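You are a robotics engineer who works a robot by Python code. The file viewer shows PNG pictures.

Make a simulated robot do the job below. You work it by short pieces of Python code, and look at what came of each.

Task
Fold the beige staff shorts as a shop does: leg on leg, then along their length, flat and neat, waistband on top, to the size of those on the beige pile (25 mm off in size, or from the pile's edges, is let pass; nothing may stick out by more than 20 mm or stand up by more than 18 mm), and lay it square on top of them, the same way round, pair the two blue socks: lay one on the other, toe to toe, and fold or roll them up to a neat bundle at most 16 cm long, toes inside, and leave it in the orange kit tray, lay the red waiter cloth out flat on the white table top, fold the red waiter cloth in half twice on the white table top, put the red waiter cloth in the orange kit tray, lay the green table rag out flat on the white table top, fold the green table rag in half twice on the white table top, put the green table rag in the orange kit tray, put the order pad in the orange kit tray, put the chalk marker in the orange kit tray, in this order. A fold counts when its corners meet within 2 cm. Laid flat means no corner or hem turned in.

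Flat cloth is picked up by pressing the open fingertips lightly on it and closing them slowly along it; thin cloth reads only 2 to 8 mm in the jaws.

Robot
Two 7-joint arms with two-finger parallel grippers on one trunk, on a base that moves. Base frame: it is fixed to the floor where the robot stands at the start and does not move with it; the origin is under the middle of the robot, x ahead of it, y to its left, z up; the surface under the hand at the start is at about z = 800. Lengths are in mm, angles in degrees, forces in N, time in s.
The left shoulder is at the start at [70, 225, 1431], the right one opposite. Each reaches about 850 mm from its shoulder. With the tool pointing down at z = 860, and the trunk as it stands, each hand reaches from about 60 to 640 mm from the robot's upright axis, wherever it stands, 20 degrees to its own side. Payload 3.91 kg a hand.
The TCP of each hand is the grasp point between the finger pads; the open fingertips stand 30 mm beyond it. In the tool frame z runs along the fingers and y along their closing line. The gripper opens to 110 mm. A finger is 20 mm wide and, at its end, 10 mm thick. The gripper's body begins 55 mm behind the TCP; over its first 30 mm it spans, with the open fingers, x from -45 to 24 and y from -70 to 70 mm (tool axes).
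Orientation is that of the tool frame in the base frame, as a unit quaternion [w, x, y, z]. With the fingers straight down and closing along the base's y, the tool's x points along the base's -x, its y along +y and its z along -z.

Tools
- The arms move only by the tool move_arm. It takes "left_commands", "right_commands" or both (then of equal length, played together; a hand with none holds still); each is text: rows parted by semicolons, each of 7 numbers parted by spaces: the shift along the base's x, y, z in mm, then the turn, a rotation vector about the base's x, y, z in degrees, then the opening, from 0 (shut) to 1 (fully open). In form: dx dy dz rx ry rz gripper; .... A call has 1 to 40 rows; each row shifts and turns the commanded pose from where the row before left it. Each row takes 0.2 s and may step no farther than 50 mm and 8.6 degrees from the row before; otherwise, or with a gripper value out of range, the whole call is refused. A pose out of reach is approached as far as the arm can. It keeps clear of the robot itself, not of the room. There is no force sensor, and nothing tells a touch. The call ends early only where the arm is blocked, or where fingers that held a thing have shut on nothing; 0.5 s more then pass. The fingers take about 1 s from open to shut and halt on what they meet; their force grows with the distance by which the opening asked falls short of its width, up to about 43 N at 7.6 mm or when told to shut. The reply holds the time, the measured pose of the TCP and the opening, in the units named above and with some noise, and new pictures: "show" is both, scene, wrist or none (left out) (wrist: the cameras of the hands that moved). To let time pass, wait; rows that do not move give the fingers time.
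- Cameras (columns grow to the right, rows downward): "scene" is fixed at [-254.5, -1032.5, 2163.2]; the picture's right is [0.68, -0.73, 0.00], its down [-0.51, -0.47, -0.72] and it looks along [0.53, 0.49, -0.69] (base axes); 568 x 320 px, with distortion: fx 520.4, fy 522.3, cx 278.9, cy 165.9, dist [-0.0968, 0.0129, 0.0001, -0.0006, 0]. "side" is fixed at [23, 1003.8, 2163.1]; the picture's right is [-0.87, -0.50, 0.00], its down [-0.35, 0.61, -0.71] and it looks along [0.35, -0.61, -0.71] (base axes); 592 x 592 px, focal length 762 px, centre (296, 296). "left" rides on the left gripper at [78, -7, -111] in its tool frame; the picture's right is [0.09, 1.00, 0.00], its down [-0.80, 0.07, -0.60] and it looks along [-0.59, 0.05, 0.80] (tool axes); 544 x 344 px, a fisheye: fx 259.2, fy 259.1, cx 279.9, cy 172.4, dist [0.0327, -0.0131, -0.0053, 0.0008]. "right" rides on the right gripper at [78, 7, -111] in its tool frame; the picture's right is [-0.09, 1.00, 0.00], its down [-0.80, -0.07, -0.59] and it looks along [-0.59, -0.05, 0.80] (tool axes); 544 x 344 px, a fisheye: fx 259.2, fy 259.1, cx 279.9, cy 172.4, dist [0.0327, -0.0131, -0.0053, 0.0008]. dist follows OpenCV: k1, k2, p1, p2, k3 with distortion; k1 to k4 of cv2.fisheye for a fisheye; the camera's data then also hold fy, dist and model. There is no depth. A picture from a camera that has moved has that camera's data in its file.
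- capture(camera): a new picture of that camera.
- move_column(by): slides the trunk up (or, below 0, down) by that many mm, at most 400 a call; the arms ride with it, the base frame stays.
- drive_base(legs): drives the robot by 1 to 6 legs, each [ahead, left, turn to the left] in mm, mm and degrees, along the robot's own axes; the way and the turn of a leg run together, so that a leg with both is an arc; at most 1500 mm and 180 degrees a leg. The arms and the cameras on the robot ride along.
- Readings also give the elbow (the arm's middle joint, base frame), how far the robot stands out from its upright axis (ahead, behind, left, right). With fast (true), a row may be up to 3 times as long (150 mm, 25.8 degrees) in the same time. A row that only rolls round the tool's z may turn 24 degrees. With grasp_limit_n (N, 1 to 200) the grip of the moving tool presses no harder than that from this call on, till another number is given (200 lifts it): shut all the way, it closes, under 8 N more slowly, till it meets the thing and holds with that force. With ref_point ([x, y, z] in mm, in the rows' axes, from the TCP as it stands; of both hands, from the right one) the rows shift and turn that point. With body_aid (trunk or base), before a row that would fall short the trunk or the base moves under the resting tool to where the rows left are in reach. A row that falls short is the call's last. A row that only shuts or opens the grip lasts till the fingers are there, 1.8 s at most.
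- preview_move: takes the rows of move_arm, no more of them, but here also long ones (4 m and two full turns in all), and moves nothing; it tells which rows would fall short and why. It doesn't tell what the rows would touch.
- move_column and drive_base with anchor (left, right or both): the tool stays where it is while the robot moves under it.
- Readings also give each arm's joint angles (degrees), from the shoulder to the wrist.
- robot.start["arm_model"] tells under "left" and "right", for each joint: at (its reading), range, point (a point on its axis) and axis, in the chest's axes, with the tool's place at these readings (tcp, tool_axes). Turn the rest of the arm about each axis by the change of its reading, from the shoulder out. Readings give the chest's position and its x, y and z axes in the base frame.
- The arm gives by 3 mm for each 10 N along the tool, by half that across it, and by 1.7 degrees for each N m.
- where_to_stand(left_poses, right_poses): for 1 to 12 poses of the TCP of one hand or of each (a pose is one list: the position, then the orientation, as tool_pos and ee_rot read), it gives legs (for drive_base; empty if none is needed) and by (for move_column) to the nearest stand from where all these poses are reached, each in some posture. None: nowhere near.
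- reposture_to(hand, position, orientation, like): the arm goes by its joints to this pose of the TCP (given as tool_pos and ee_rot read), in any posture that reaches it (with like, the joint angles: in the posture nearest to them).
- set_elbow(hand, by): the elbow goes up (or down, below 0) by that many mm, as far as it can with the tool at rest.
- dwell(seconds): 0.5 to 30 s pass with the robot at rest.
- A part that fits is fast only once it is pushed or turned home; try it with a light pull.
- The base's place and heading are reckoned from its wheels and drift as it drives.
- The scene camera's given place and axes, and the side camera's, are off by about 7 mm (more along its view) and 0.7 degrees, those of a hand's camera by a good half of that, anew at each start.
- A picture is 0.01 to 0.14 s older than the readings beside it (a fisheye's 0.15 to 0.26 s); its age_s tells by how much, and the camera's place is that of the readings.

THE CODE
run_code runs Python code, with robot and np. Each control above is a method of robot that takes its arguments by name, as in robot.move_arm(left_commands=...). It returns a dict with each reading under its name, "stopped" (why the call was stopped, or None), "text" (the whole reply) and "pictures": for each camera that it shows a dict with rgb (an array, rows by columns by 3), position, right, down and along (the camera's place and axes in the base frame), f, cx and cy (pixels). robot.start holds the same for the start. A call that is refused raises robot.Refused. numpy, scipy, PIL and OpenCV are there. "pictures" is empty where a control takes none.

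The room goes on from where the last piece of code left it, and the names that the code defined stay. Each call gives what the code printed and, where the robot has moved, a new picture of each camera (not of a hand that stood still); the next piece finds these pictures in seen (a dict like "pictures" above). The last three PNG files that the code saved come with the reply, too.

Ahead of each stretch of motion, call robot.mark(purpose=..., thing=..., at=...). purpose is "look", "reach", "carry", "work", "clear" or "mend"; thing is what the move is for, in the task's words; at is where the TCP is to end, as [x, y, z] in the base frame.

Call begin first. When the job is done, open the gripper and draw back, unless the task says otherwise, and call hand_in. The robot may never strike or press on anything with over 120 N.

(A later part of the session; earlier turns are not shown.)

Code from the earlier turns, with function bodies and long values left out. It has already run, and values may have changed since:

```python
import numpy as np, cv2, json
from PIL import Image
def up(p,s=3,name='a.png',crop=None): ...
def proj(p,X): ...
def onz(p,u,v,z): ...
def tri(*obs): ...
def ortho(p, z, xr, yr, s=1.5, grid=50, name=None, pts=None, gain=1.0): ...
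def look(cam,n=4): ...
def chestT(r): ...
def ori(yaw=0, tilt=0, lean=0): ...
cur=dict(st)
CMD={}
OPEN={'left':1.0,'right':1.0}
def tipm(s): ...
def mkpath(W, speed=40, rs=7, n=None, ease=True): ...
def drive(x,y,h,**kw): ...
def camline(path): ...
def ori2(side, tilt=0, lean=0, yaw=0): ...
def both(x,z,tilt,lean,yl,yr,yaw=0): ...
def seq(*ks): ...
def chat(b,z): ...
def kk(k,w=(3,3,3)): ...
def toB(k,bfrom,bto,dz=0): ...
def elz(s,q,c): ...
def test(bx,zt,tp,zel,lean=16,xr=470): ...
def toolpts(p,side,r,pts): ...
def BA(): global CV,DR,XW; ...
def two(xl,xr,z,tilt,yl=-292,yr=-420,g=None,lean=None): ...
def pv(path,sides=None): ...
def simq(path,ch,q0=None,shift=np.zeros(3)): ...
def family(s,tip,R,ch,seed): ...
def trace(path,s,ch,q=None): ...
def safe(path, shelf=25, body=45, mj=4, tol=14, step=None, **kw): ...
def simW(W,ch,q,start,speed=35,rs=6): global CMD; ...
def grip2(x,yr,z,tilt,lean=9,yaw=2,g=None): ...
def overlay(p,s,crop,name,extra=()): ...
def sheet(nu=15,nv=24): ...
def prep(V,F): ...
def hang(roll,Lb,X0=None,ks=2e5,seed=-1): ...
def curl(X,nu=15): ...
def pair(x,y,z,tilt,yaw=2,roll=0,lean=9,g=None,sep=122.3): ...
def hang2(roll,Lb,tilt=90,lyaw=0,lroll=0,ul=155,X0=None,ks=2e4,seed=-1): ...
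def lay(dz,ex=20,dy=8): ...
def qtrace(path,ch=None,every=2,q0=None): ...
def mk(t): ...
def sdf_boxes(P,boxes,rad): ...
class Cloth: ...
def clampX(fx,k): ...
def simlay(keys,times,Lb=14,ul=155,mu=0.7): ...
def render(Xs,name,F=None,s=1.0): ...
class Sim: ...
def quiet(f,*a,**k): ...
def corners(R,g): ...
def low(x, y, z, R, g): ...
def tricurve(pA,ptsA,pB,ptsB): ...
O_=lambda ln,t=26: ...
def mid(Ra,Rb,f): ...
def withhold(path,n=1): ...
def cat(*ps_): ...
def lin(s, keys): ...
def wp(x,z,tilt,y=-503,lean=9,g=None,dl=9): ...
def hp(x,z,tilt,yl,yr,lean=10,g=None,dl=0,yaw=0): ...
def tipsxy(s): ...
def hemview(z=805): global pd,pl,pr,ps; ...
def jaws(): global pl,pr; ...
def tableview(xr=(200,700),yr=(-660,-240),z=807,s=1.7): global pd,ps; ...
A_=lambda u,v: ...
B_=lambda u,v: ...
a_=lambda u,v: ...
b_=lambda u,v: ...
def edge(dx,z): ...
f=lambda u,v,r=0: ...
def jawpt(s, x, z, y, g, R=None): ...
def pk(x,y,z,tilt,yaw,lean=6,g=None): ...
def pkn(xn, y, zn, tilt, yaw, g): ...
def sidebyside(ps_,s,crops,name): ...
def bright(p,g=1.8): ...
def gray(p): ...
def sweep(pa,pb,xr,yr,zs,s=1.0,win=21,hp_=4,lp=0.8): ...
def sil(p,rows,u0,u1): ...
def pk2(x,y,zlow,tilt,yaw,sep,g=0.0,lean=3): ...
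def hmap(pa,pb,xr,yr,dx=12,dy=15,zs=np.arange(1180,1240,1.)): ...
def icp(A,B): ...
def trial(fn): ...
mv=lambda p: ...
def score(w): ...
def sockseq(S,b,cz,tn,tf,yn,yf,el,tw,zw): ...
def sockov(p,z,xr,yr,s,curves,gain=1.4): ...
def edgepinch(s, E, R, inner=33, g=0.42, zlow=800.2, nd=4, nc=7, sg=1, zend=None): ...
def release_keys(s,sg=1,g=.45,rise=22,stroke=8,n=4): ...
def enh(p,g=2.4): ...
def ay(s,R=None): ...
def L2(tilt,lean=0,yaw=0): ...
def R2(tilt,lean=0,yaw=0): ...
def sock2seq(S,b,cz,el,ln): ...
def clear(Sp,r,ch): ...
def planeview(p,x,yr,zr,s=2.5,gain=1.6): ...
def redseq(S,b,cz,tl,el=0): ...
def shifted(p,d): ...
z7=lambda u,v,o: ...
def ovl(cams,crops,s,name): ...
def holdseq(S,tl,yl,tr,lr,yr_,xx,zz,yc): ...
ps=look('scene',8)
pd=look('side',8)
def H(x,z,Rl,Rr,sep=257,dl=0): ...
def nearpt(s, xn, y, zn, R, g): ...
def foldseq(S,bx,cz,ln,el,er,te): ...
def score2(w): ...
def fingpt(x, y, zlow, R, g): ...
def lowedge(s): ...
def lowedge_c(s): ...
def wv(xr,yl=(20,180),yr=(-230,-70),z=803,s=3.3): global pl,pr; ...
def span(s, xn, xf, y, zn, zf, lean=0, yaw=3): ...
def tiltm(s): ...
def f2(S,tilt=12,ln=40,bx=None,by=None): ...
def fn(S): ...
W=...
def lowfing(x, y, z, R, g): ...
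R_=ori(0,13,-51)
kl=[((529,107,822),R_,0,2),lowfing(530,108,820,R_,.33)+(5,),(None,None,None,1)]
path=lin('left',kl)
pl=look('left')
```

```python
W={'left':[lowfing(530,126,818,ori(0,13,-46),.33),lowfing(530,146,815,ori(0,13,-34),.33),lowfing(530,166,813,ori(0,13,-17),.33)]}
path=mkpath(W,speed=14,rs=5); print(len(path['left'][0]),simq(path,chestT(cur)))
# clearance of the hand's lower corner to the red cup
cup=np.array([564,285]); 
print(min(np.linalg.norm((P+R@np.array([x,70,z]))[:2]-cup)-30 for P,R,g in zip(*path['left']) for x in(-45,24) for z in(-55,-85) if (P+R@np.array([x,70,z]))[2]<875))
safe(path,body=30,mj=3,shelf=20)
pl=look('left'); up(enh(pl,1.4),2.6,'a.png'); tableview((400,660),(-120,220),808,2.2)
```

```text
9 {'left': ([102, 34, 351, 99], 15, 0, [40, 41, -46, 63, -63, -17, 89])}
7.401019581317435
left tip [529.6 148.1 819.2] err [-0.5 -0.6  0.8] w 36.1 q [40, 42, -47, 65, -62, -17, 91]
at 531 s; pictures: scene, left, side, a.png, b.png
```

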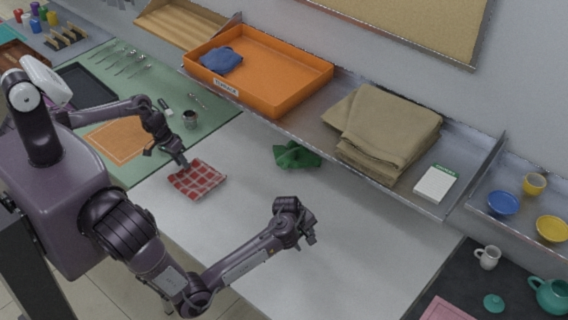

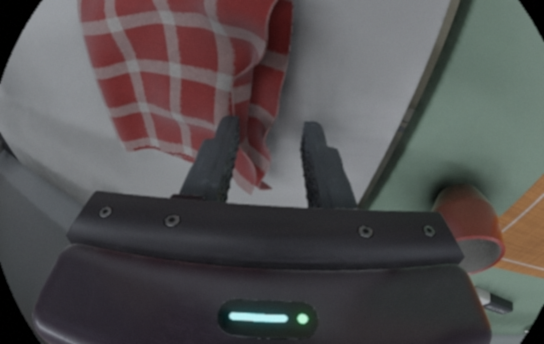

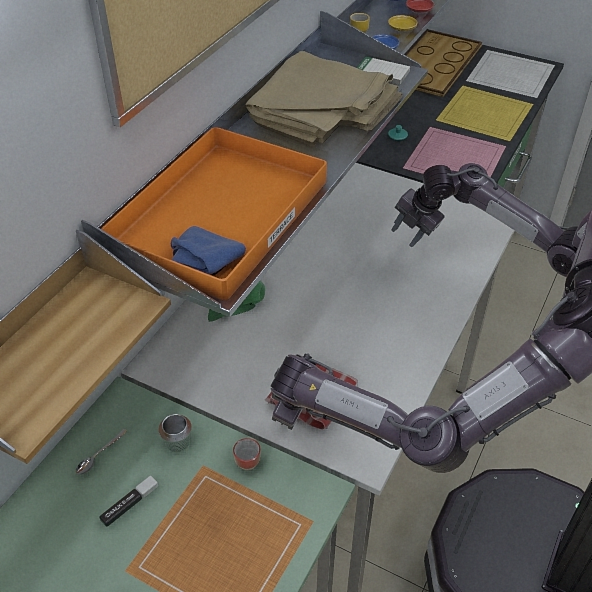

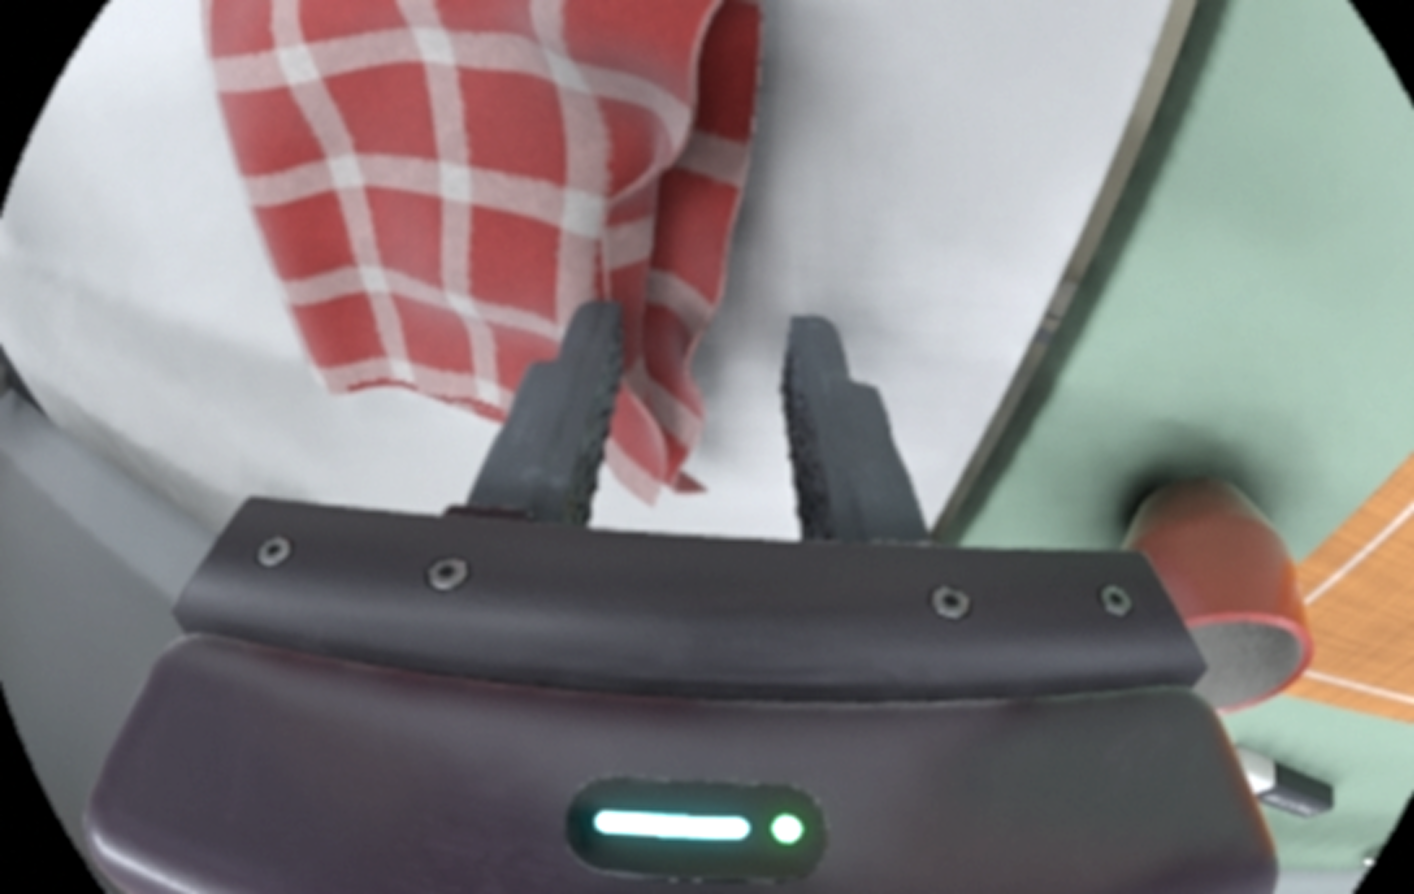

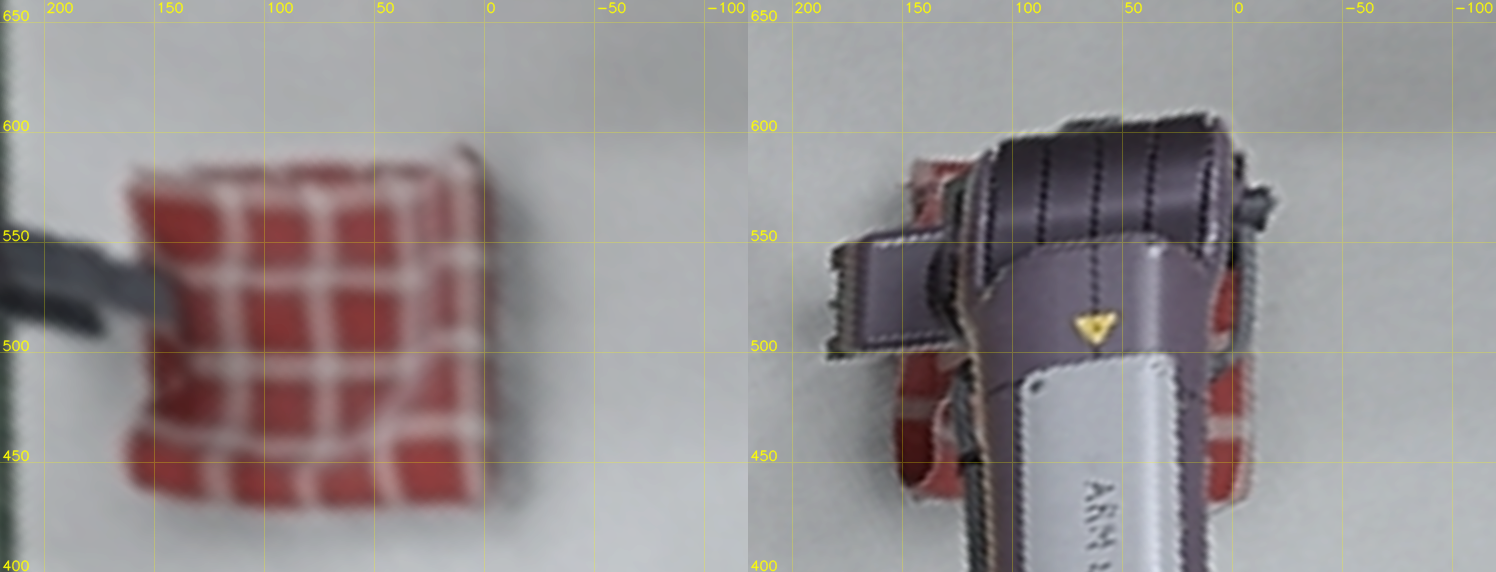

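```python
up(enh(look('left',8),1.3),6,'a.png',(160,0,340,210))
sidebyside([enh(ps,1.3),enh(pd,1.3)],8,[(155,145,245,215),(225,380,315,450)],'c.png'); print(tiltm('left'),tipm('left')+corners(CMD['left'][1],OPEN['left']))
```

```text
(17.04, array([529.6, 165.3, 813.9]), array([529.7, 130.8, 824.5])) [[539.36706661 166.06709926 816.0093622 ]
 [539.36706661 175.63014682 813.08564515]
 [519.87966531 164.7517128  811.70692694]
 [519.87966531 174.31476036 808.78320989]
 [539.36706661 131.35323662 826.62245508]
 [539.36706661 121.79018906 829.54617213]
 [519.87966531 130.03785016 822.32001982]
 [519.87966531 120.4748026  825.24373687]]
at 531 s; pictures: a.png, c.png
```

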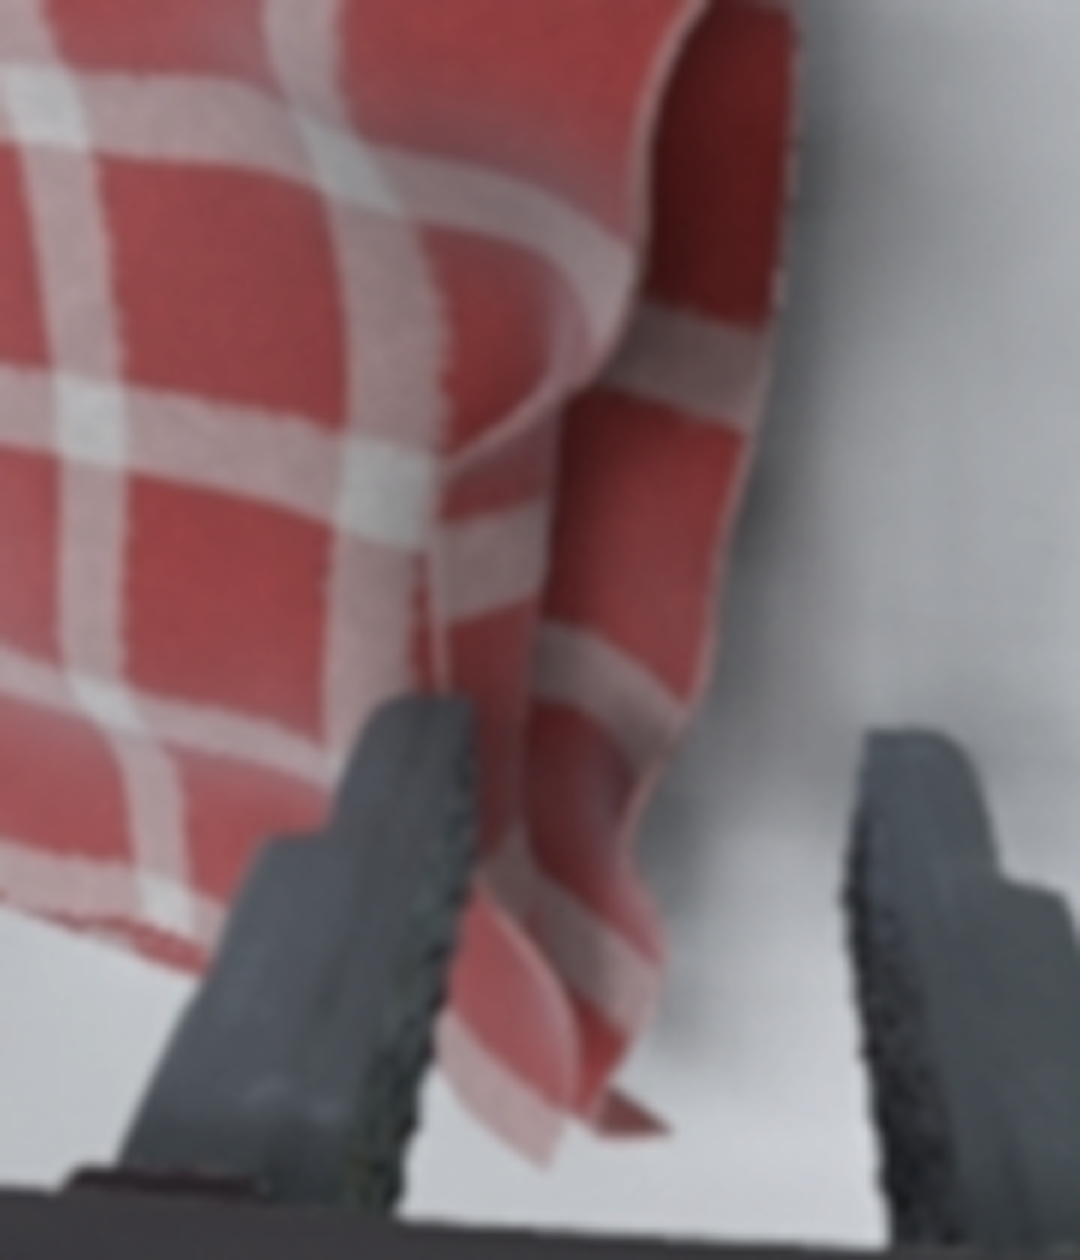

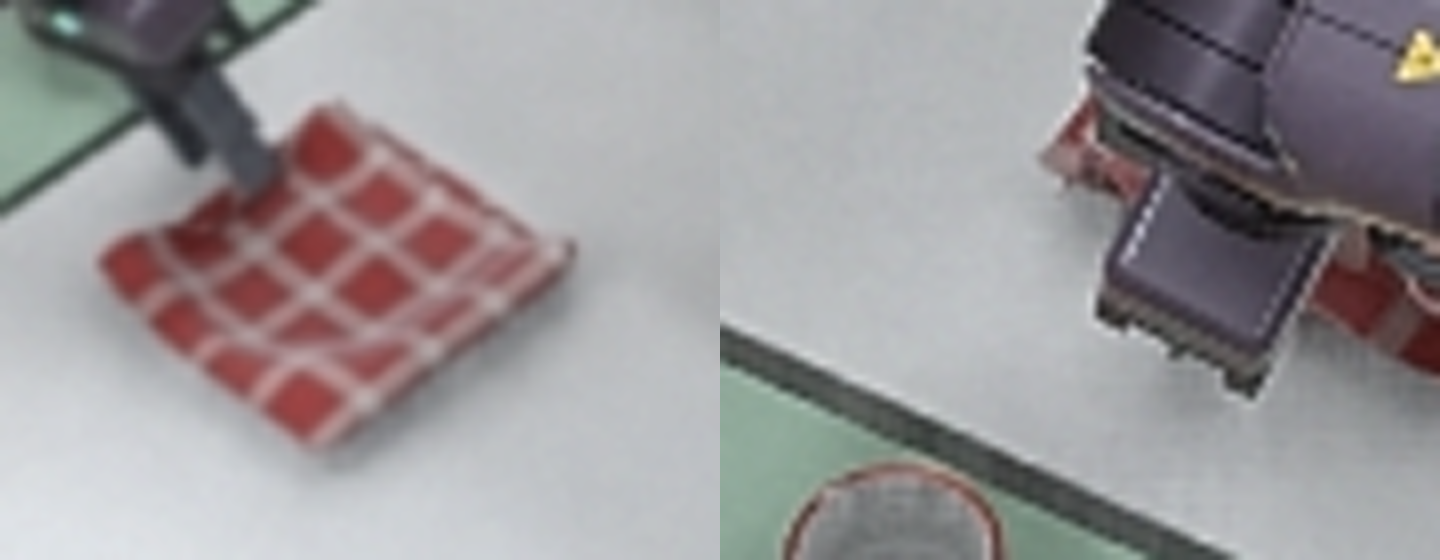

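```python
def spany(x,y0,y1,z0,z1,tilt=13,yaw=0):
    # closing along y: lowest inner edges of the right (y0,z0) and left (y1,z1) finger; x of the tip's centre
    d=np.hypot(y1-y0,z1-z0); ln=np.degrees(np.arctan2(z1-z0,y1-y0))
    return (np.array([x,(y0+y1)/2,(z0+z1)/2+10*np.sin(np.radians(tilt))]),ori(yaw,tilt,ln),d/110)
W={'left':[spany(531,122,150,836,830,12),spany(533,96,110,834,833.5,10),spany(534,88,101,818,818,9)]}
p1=mkpath(W,speed=18,rs=6); print(simq(p1,chestT(cur)))
robot.mark(purpose='mend',thing='red waiter cloth, turn its edge out',at=[530,120,835])
safe(p1,body=30,mj=3,shelf=20)
kl=[spany(534,88,101,803,803.2,9)+(3,),spany(534,88,122,803,803.8,9)+(3,),spany(534,88,150,803,803.9,9)+(4,),(None,None,None,1)]
safe(lin('left',kl),body=30,mj=3,shelf=20)
pl=look('left'); up(enh(pl,1.4),2.6,'a.png'); tableview((400,660),(-120,220),808,2.2)
```

```text
{'left': ([62, 86, 339, 99], 13, 0, [49, 29, -56, 61, -69, -38, 101])}
left tip [533.6  93.8 820.2] err [-0.4 -0.8  0.6] w 14.1 q [48, 30, -55, 63, -70, -38, 102]
left tip [533.5 118.3 805.9] err [-0.5 -0.9  0.9] w 62.4 q [48, 31, -56, 61, -67, -37, 98]
at 535 s; pictures: scene, left, side, a.png, b.png
```

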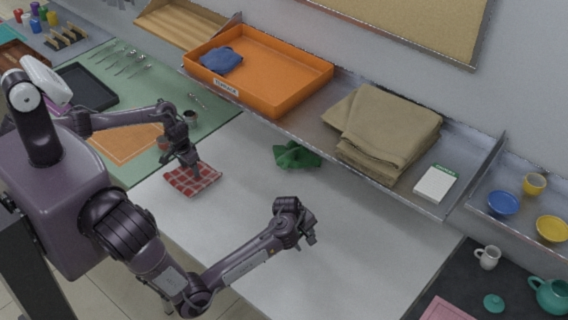

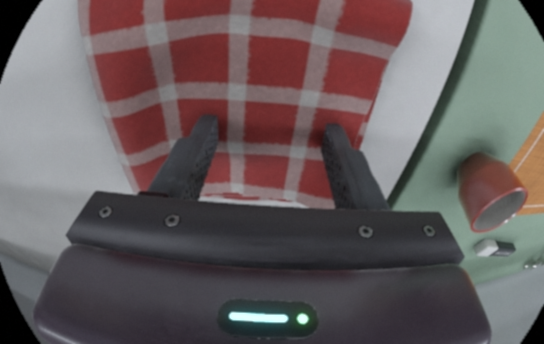

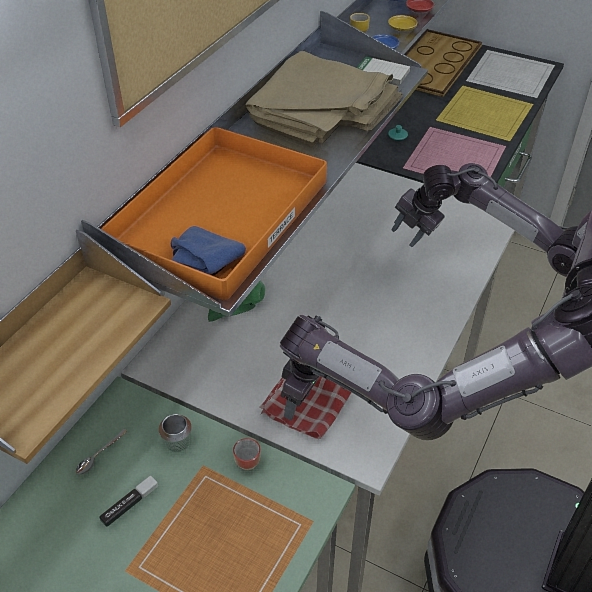

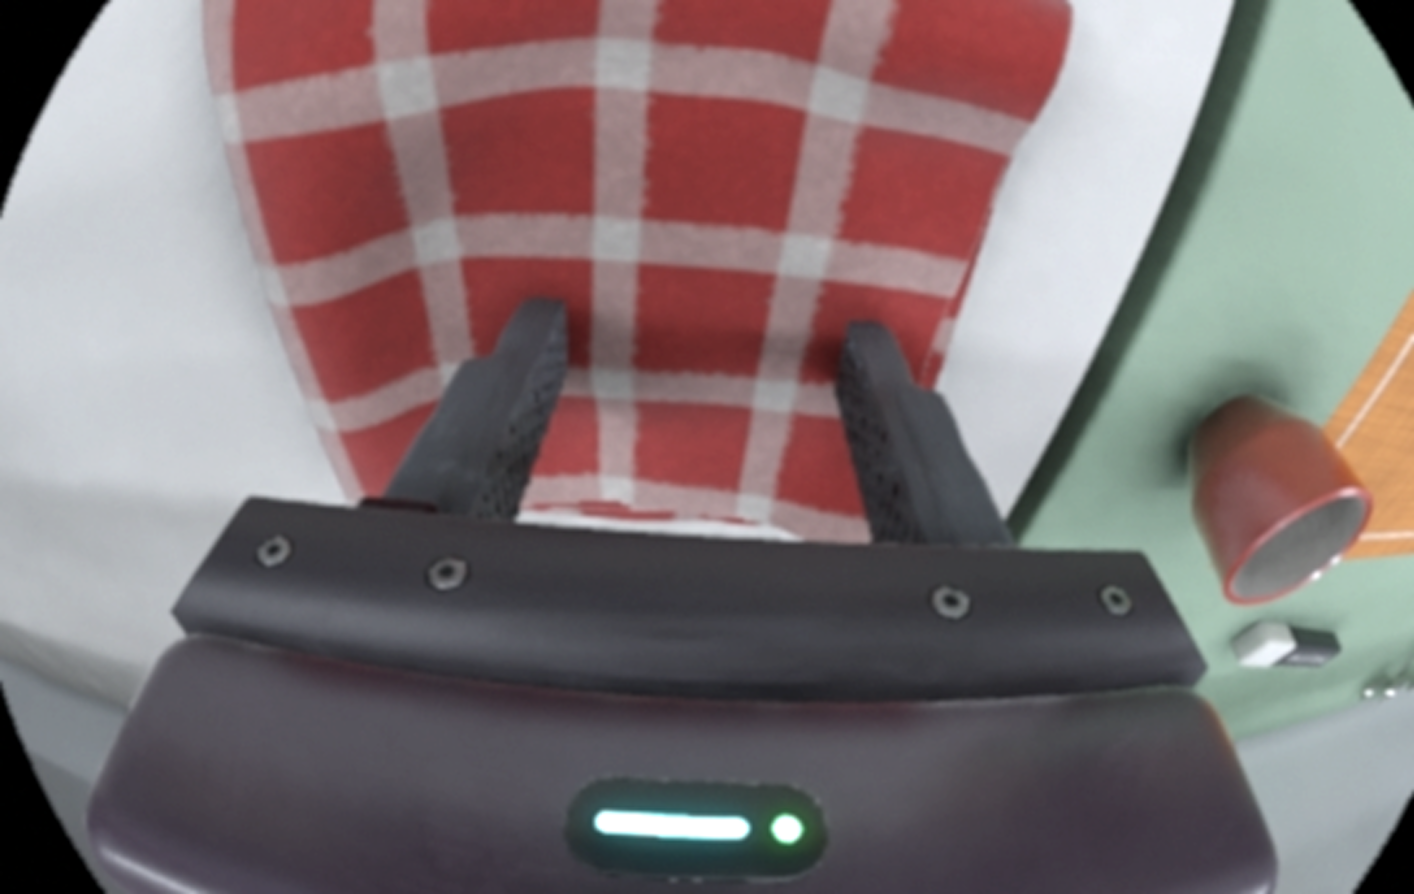

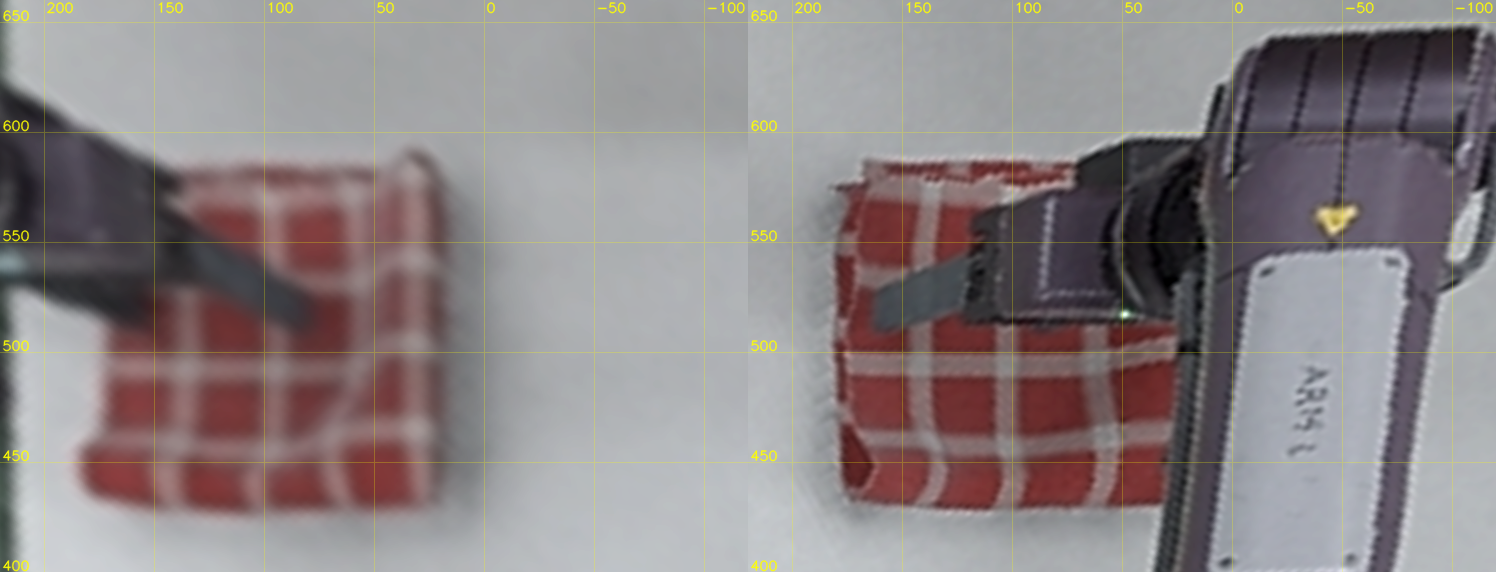

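```python
robot.mark(purpose='clear',thing='red waiter cloth, folded twice',at=[500,120,885])
W={'left':[((531,119,832),ori(0,12,0),.55),((522,125,862),ori(-8,22,0),.5)]}
safe(mkpath(W,speed=22),body=30,mj=3,shelf=20)
pl=look('left',8); ps=look('scene',8); pd=look('side',8)
up(enh(pl,1.3),4,'a.png',(120,0,440,215))
sidebyside([enh(ps,1.3),enh(pd,1.3)],9,[(150,140,230,215),(245,370,325,445)],'c.png')
Image.fromarray(np.hstack([ortho(p,808,(400,640),(-10,210),2.3,25,gain=1.2) for p in (ps,pd,pl)])).save('b.png')
```

```text
left tip [521.8 125.  862.7] err [-0.1  0.1  0.7] w 54.4 q [40, 47, -53, 87, -58, -36, 95]
at 537 s; pictures: scene, left, side, a.png, c.png, b.png
```

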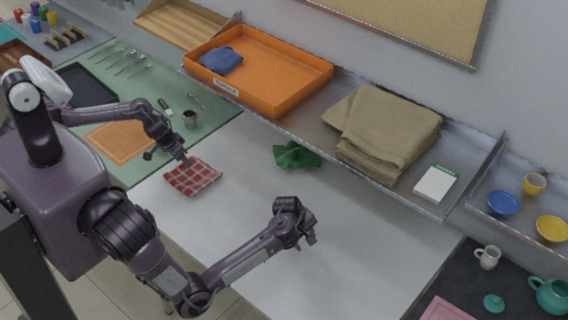

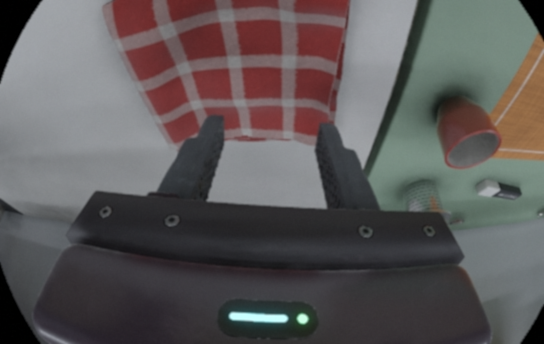

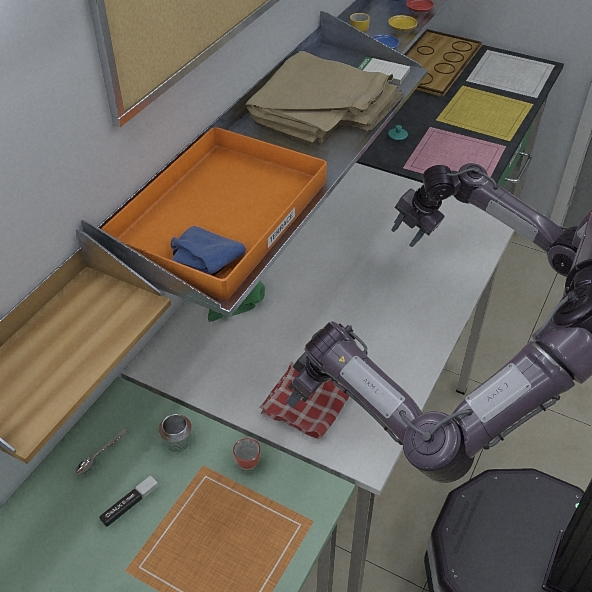

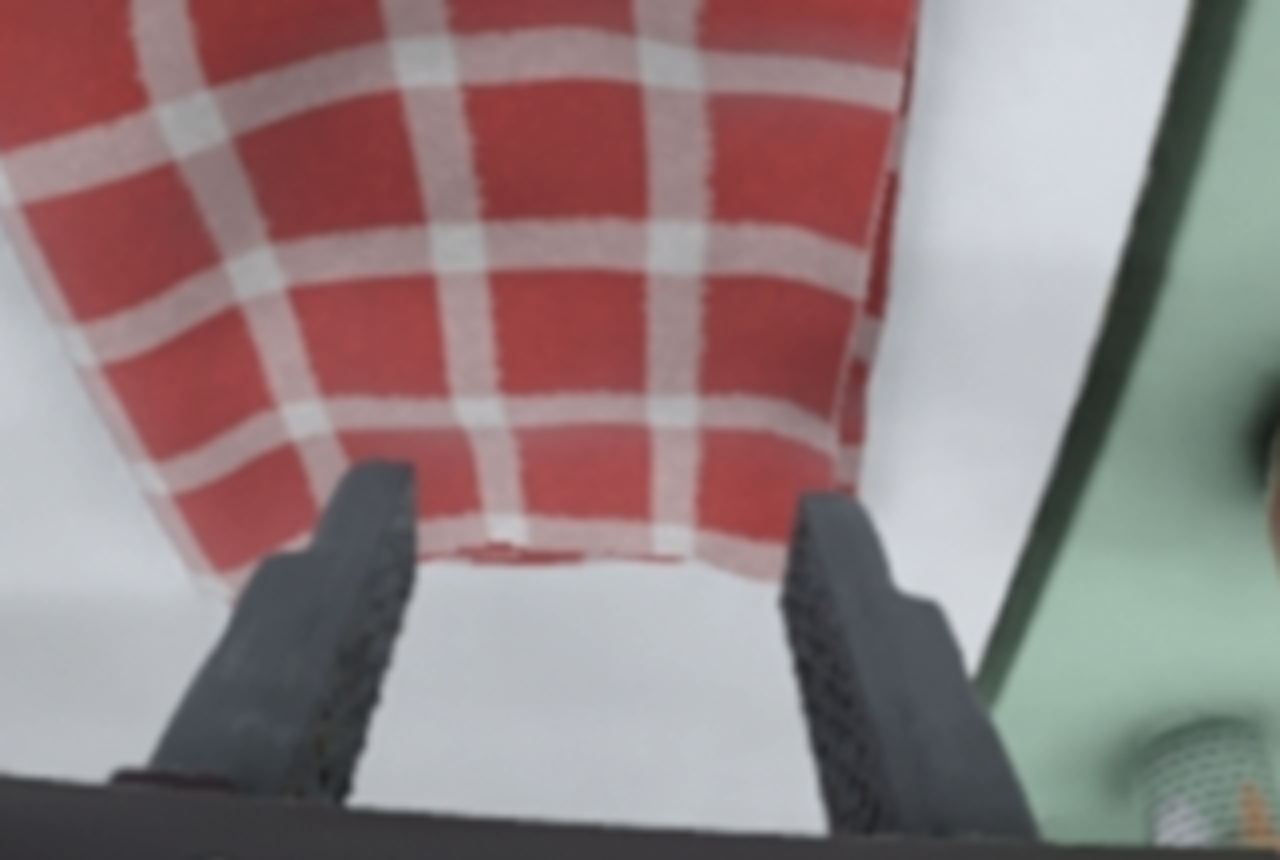

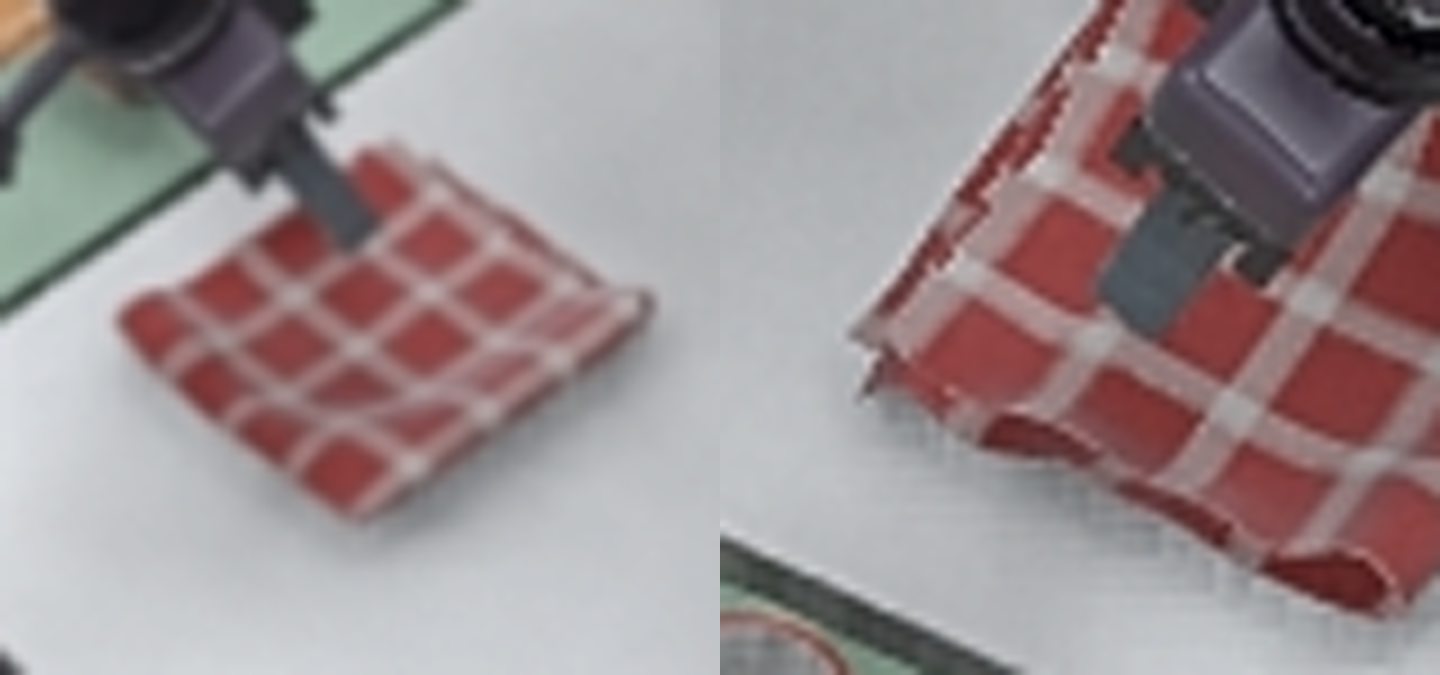

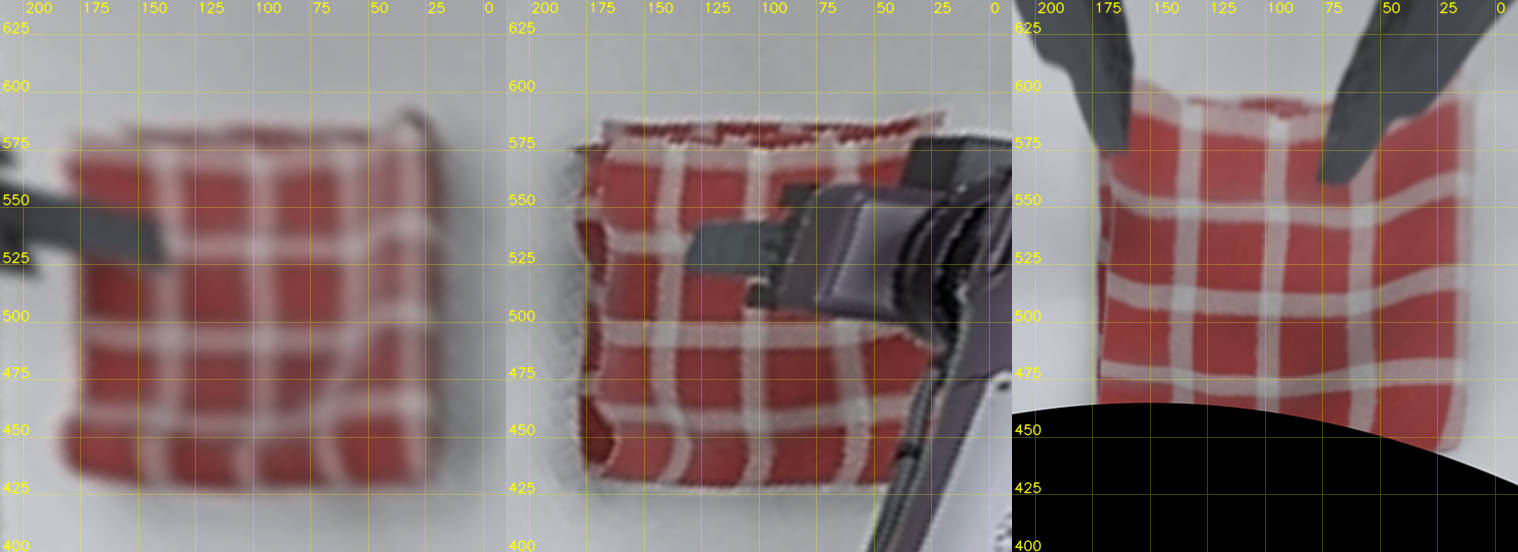

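```python
R_=L2(12,8,0)
W={'left':[((505,140,866),mid(CMD['left'][1],R_,.5),.5),((480,145,858),R_,.55)]}
path=mkpath(W,speed=25,rs=8); print(len(path['left'][0]),simq(path,chestT(cur)))
robot.mark(purpose='reach',thing='red waiter cloth, folded packet',at=[455,97,835])
safe(path,body=30,mj=3,shelf=20)
pl0=pl; pl=look('left',8); ps=look('scene',8); pd=look('side',8)
up(enh(pl,1.3),3,'a.png',(100,0,544,240))
sidebyside([enh(ps,1.3),enh(pd,1.3)],14,[(175,145,225,195),(250,380,300,430)],'c.png')
```

```text
12 {'left': ([125, 99, 355, 99], 20, 0, [51, 53, -67, 86, -63, -19, 20])}
left tip [479.7 144.8 858.7] err [-0.3 -0.2  0.6] w 60.5 q [50, 54, -67, 87, -63, -19, 20]
at 540 s; pictures: scene, left, side, a.png, c.png
```

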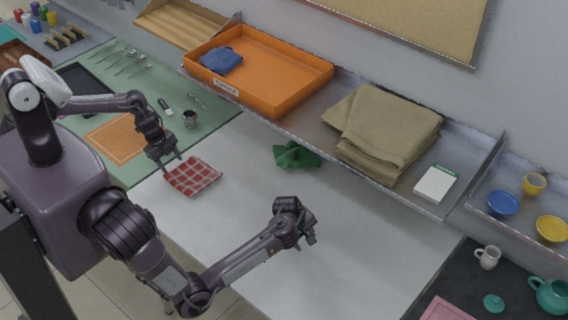

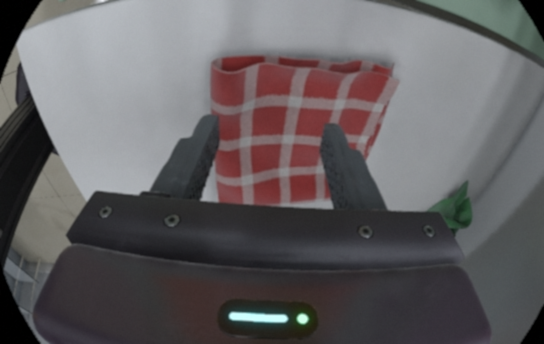

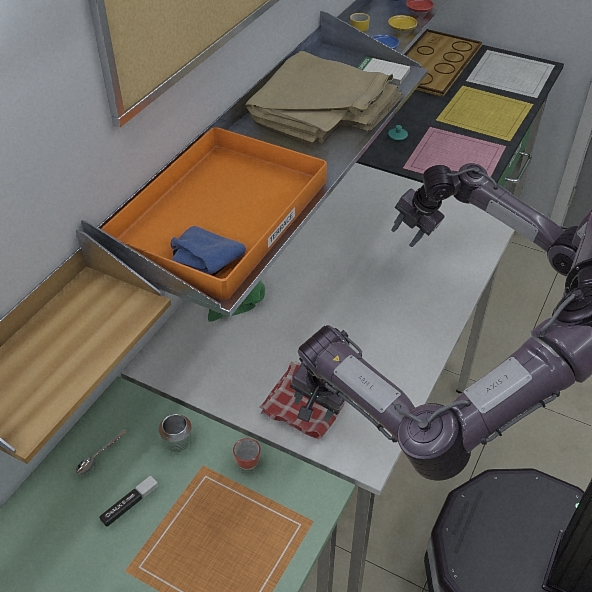

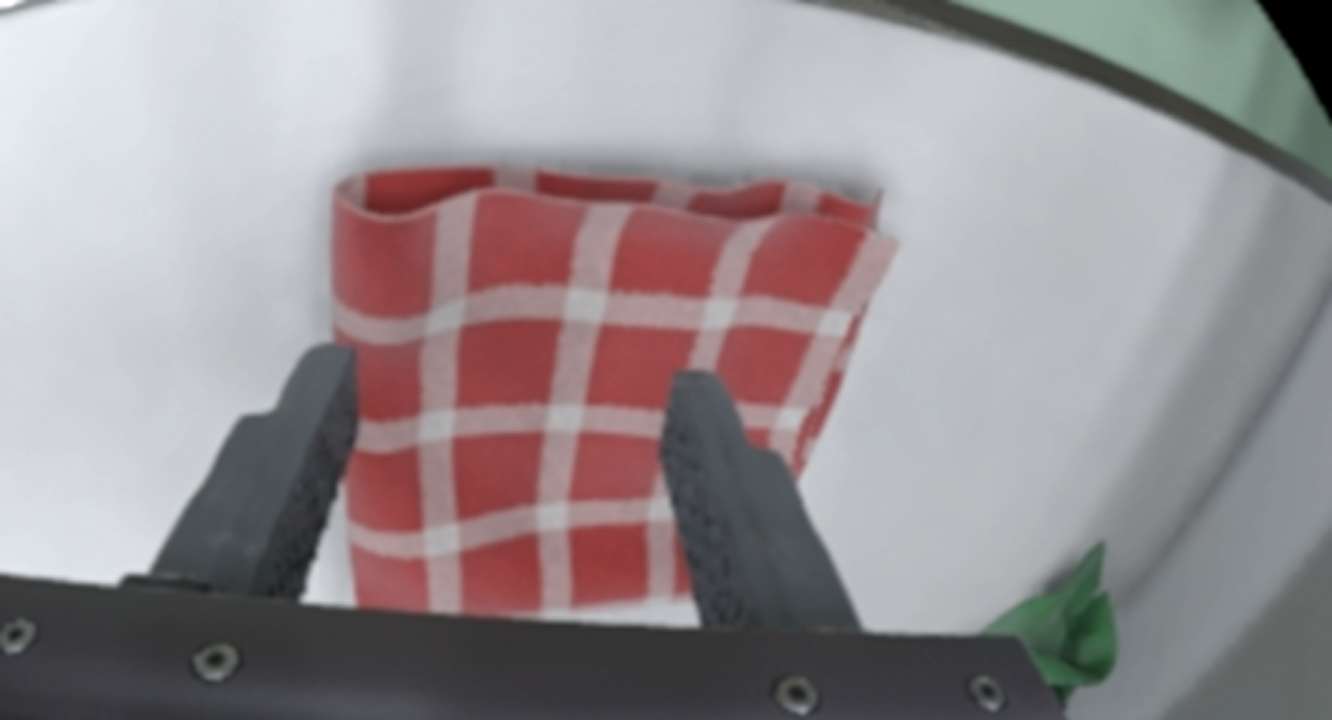

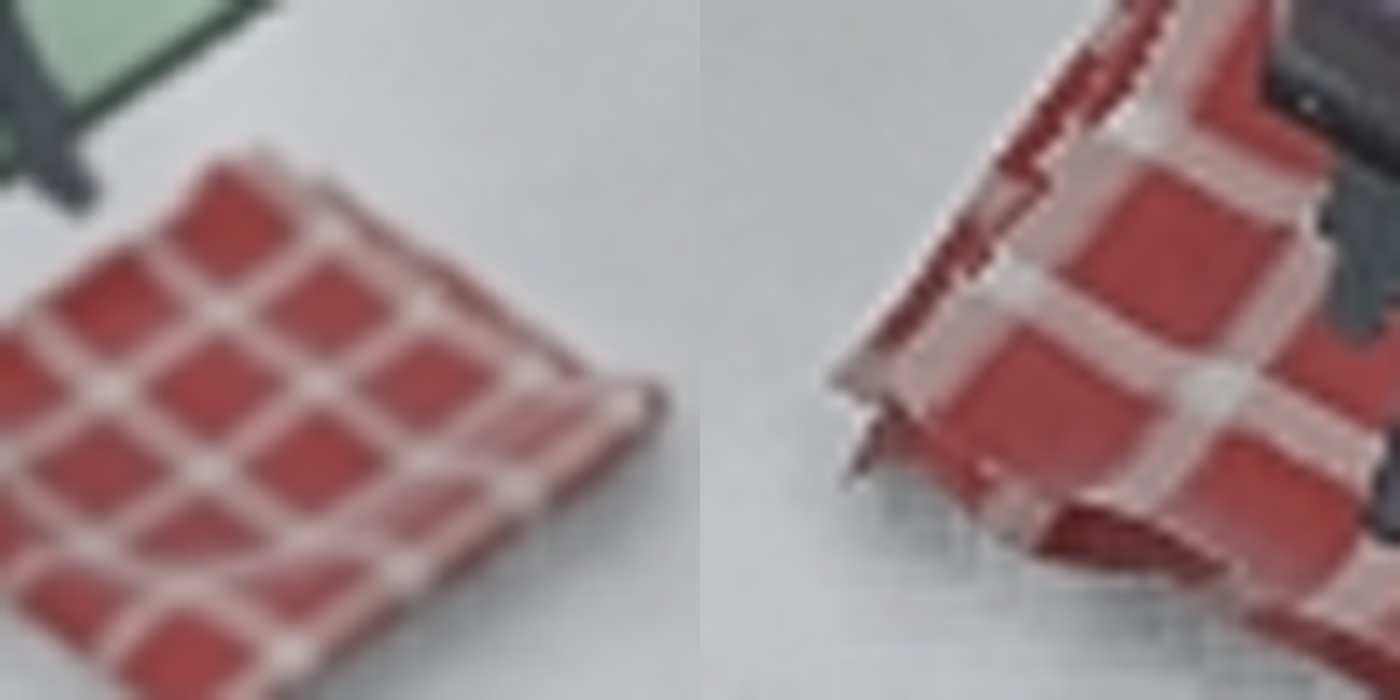

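```python
up(enh(pl,1.3),16,'a.png',(360,45,420,105))
OFF=(10,-5)
pss=shifted(ps,OFF); pds=shifted(pd,OFF)
print('top',tri((pl,100+899/3-.5,241/3-.5),(pds,250+180/14-.5,380+385/14-.5),(pss,175+255/14-.5,145+148/14-.5)))
print('inner',tri((pl,100+884/3-.5,187/3-.5),(pds,250+145/14-.5,380+487/14-.5)))
print('base',[onz(pds,250+128/14-.5,380+383/14-.5,z).round(1) for z in(802,806)], proj(pl,onz(pds,250+128/14-.5,380+383/14-.5,802)))
print('check stripes',tri((pl,100+717/3-.5,315/3-.5),(pds,250+515/14-.5,380+385/14-.5),(pss,175+218/14-.5,145+308/14-.5)))
```

```text
top (array([585.7, 164.6, 818.8]), [2.4, 1.0, 2.4])
inner (array([587.3, 174.8, 805.2]), [1.8, 1.8])
base [array([600.1, 159. , 802. ]), array([598.4, 161.5, 806. ])] [397.58422015  76.35665799]
check stripes (array([544. , 133.4, 808.7]), [1.0, 0.8, 1.4])
at 540 s; pictures: a.png
```

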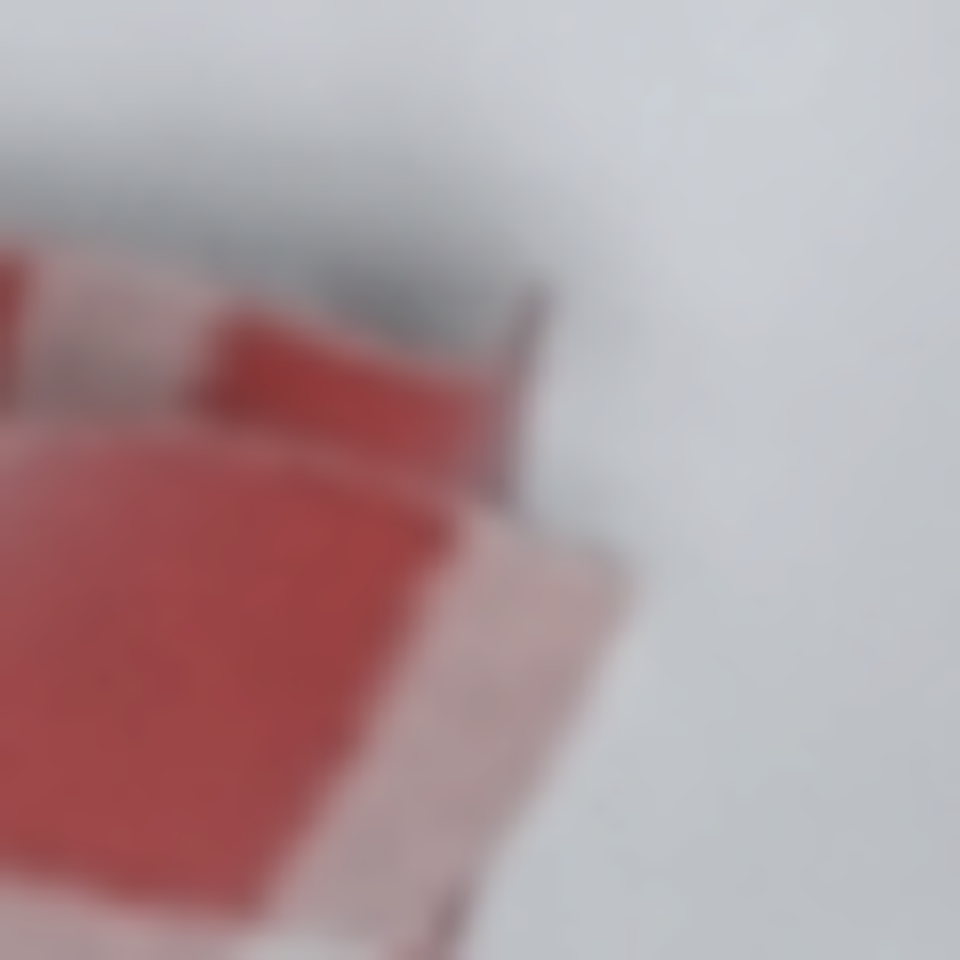

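```python
def spanl(xn,xf,y,zn,zf,lean):
    # as span, but y and the heights are those of the fingertips' outer (lowest) edges
    t,R,g=span('left',xn,xf,y,zn,zf,lean=lean,yaw=0); return (t+[0,-10*np.cos(np.radians(lean)),10*np.sin(np.radians(lean))],R,g)
for ln in(8,12,16,20):
    kl=[spanl(498,535,158,832,835,ln)+(3,),spanl(512,540,158,803,803.4,ln)+(3,),spanl(512,566,158,803,803.6,ln)+(4,),spanl(512,588,158,803,803.5,ln)+(4,),(None,None,None,2),spanl(510,590,158,830,832,ln)+(2,)]
    path=lin('left',kl); o=simq(path,chestT(cur)); print(ln,o)
    cam=[P+R@np.array([78,-7,-111]) for P,R,g in zip(*path['left'])]; print('  cam low',min(cam,key=lambda c:c[2]).round(0))
```

```text
8 {'left': ([13, 79, 270, 99], 12, 0, [64, 28, -73, 39, -72, -10, 4])}
  cam low [517. 245. 933.]
12 {'left': ([14, 79, 270, 99], 12, 0, [64, 29, -72, 37, -72, -5, 2])}
  cam low [517. 254. 927.]
16 {'left': ([15, 78, 270, 99], 11, 0, [63, 28, -70, 34, -72, -2, -2])}
  cam low [517. 262. 920.]
20 {'left': ([17, 77, 268, 99], 0, 4, [68, 16, -61, 2, -75, -3, -22])}
  cam low [517. 270. 912.]
at 540 s; pictures: none, as the robot has not moved
```

```python
ln=8
kl=[spanl(498,535,157,832,835,ln)+(3,),spanl(510,538,157,802.4,803.0,ln)+(3,),spanl(488,541,157,802.4,803.1,ln)+(4,),spanl(468,543,157,802.4,802.9,ln)+(4,),(None,None,None,2),spanl(466,543,156,835,838,ln)+(2,)]
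path=lin('left',kl); print(simq(path,chestT(cur)))
robot.mark(purpose='mend',thing='red waiter cloth, smooth its corners',at=[505,150,835])
safe(path,body=30,mj=3,shelf=25)
pl=look('left',8); ps=look('scene',8); pd=look('side',8)
up(enh(pl,1.3),3.6,'a.png',(100,0,450,220))
sidebyside([enh(ps,1.3),enh(pd,1.3)],9,[(150,145,230,220),(255,370,335,445)],'c.png')
```

```text
{'left': ([46, 78, 298, 99], 11, 0, [57, 40, -69, 62, -72, -14, 14])}
left tip [504.3 145.9 838.7] err [-0.1 -0.3  0.8] w 77.9 q [58, 41, -71, 64, -72, -13, 16]
at 544 s; pictures: scene, left, side, a.png, c.png
```

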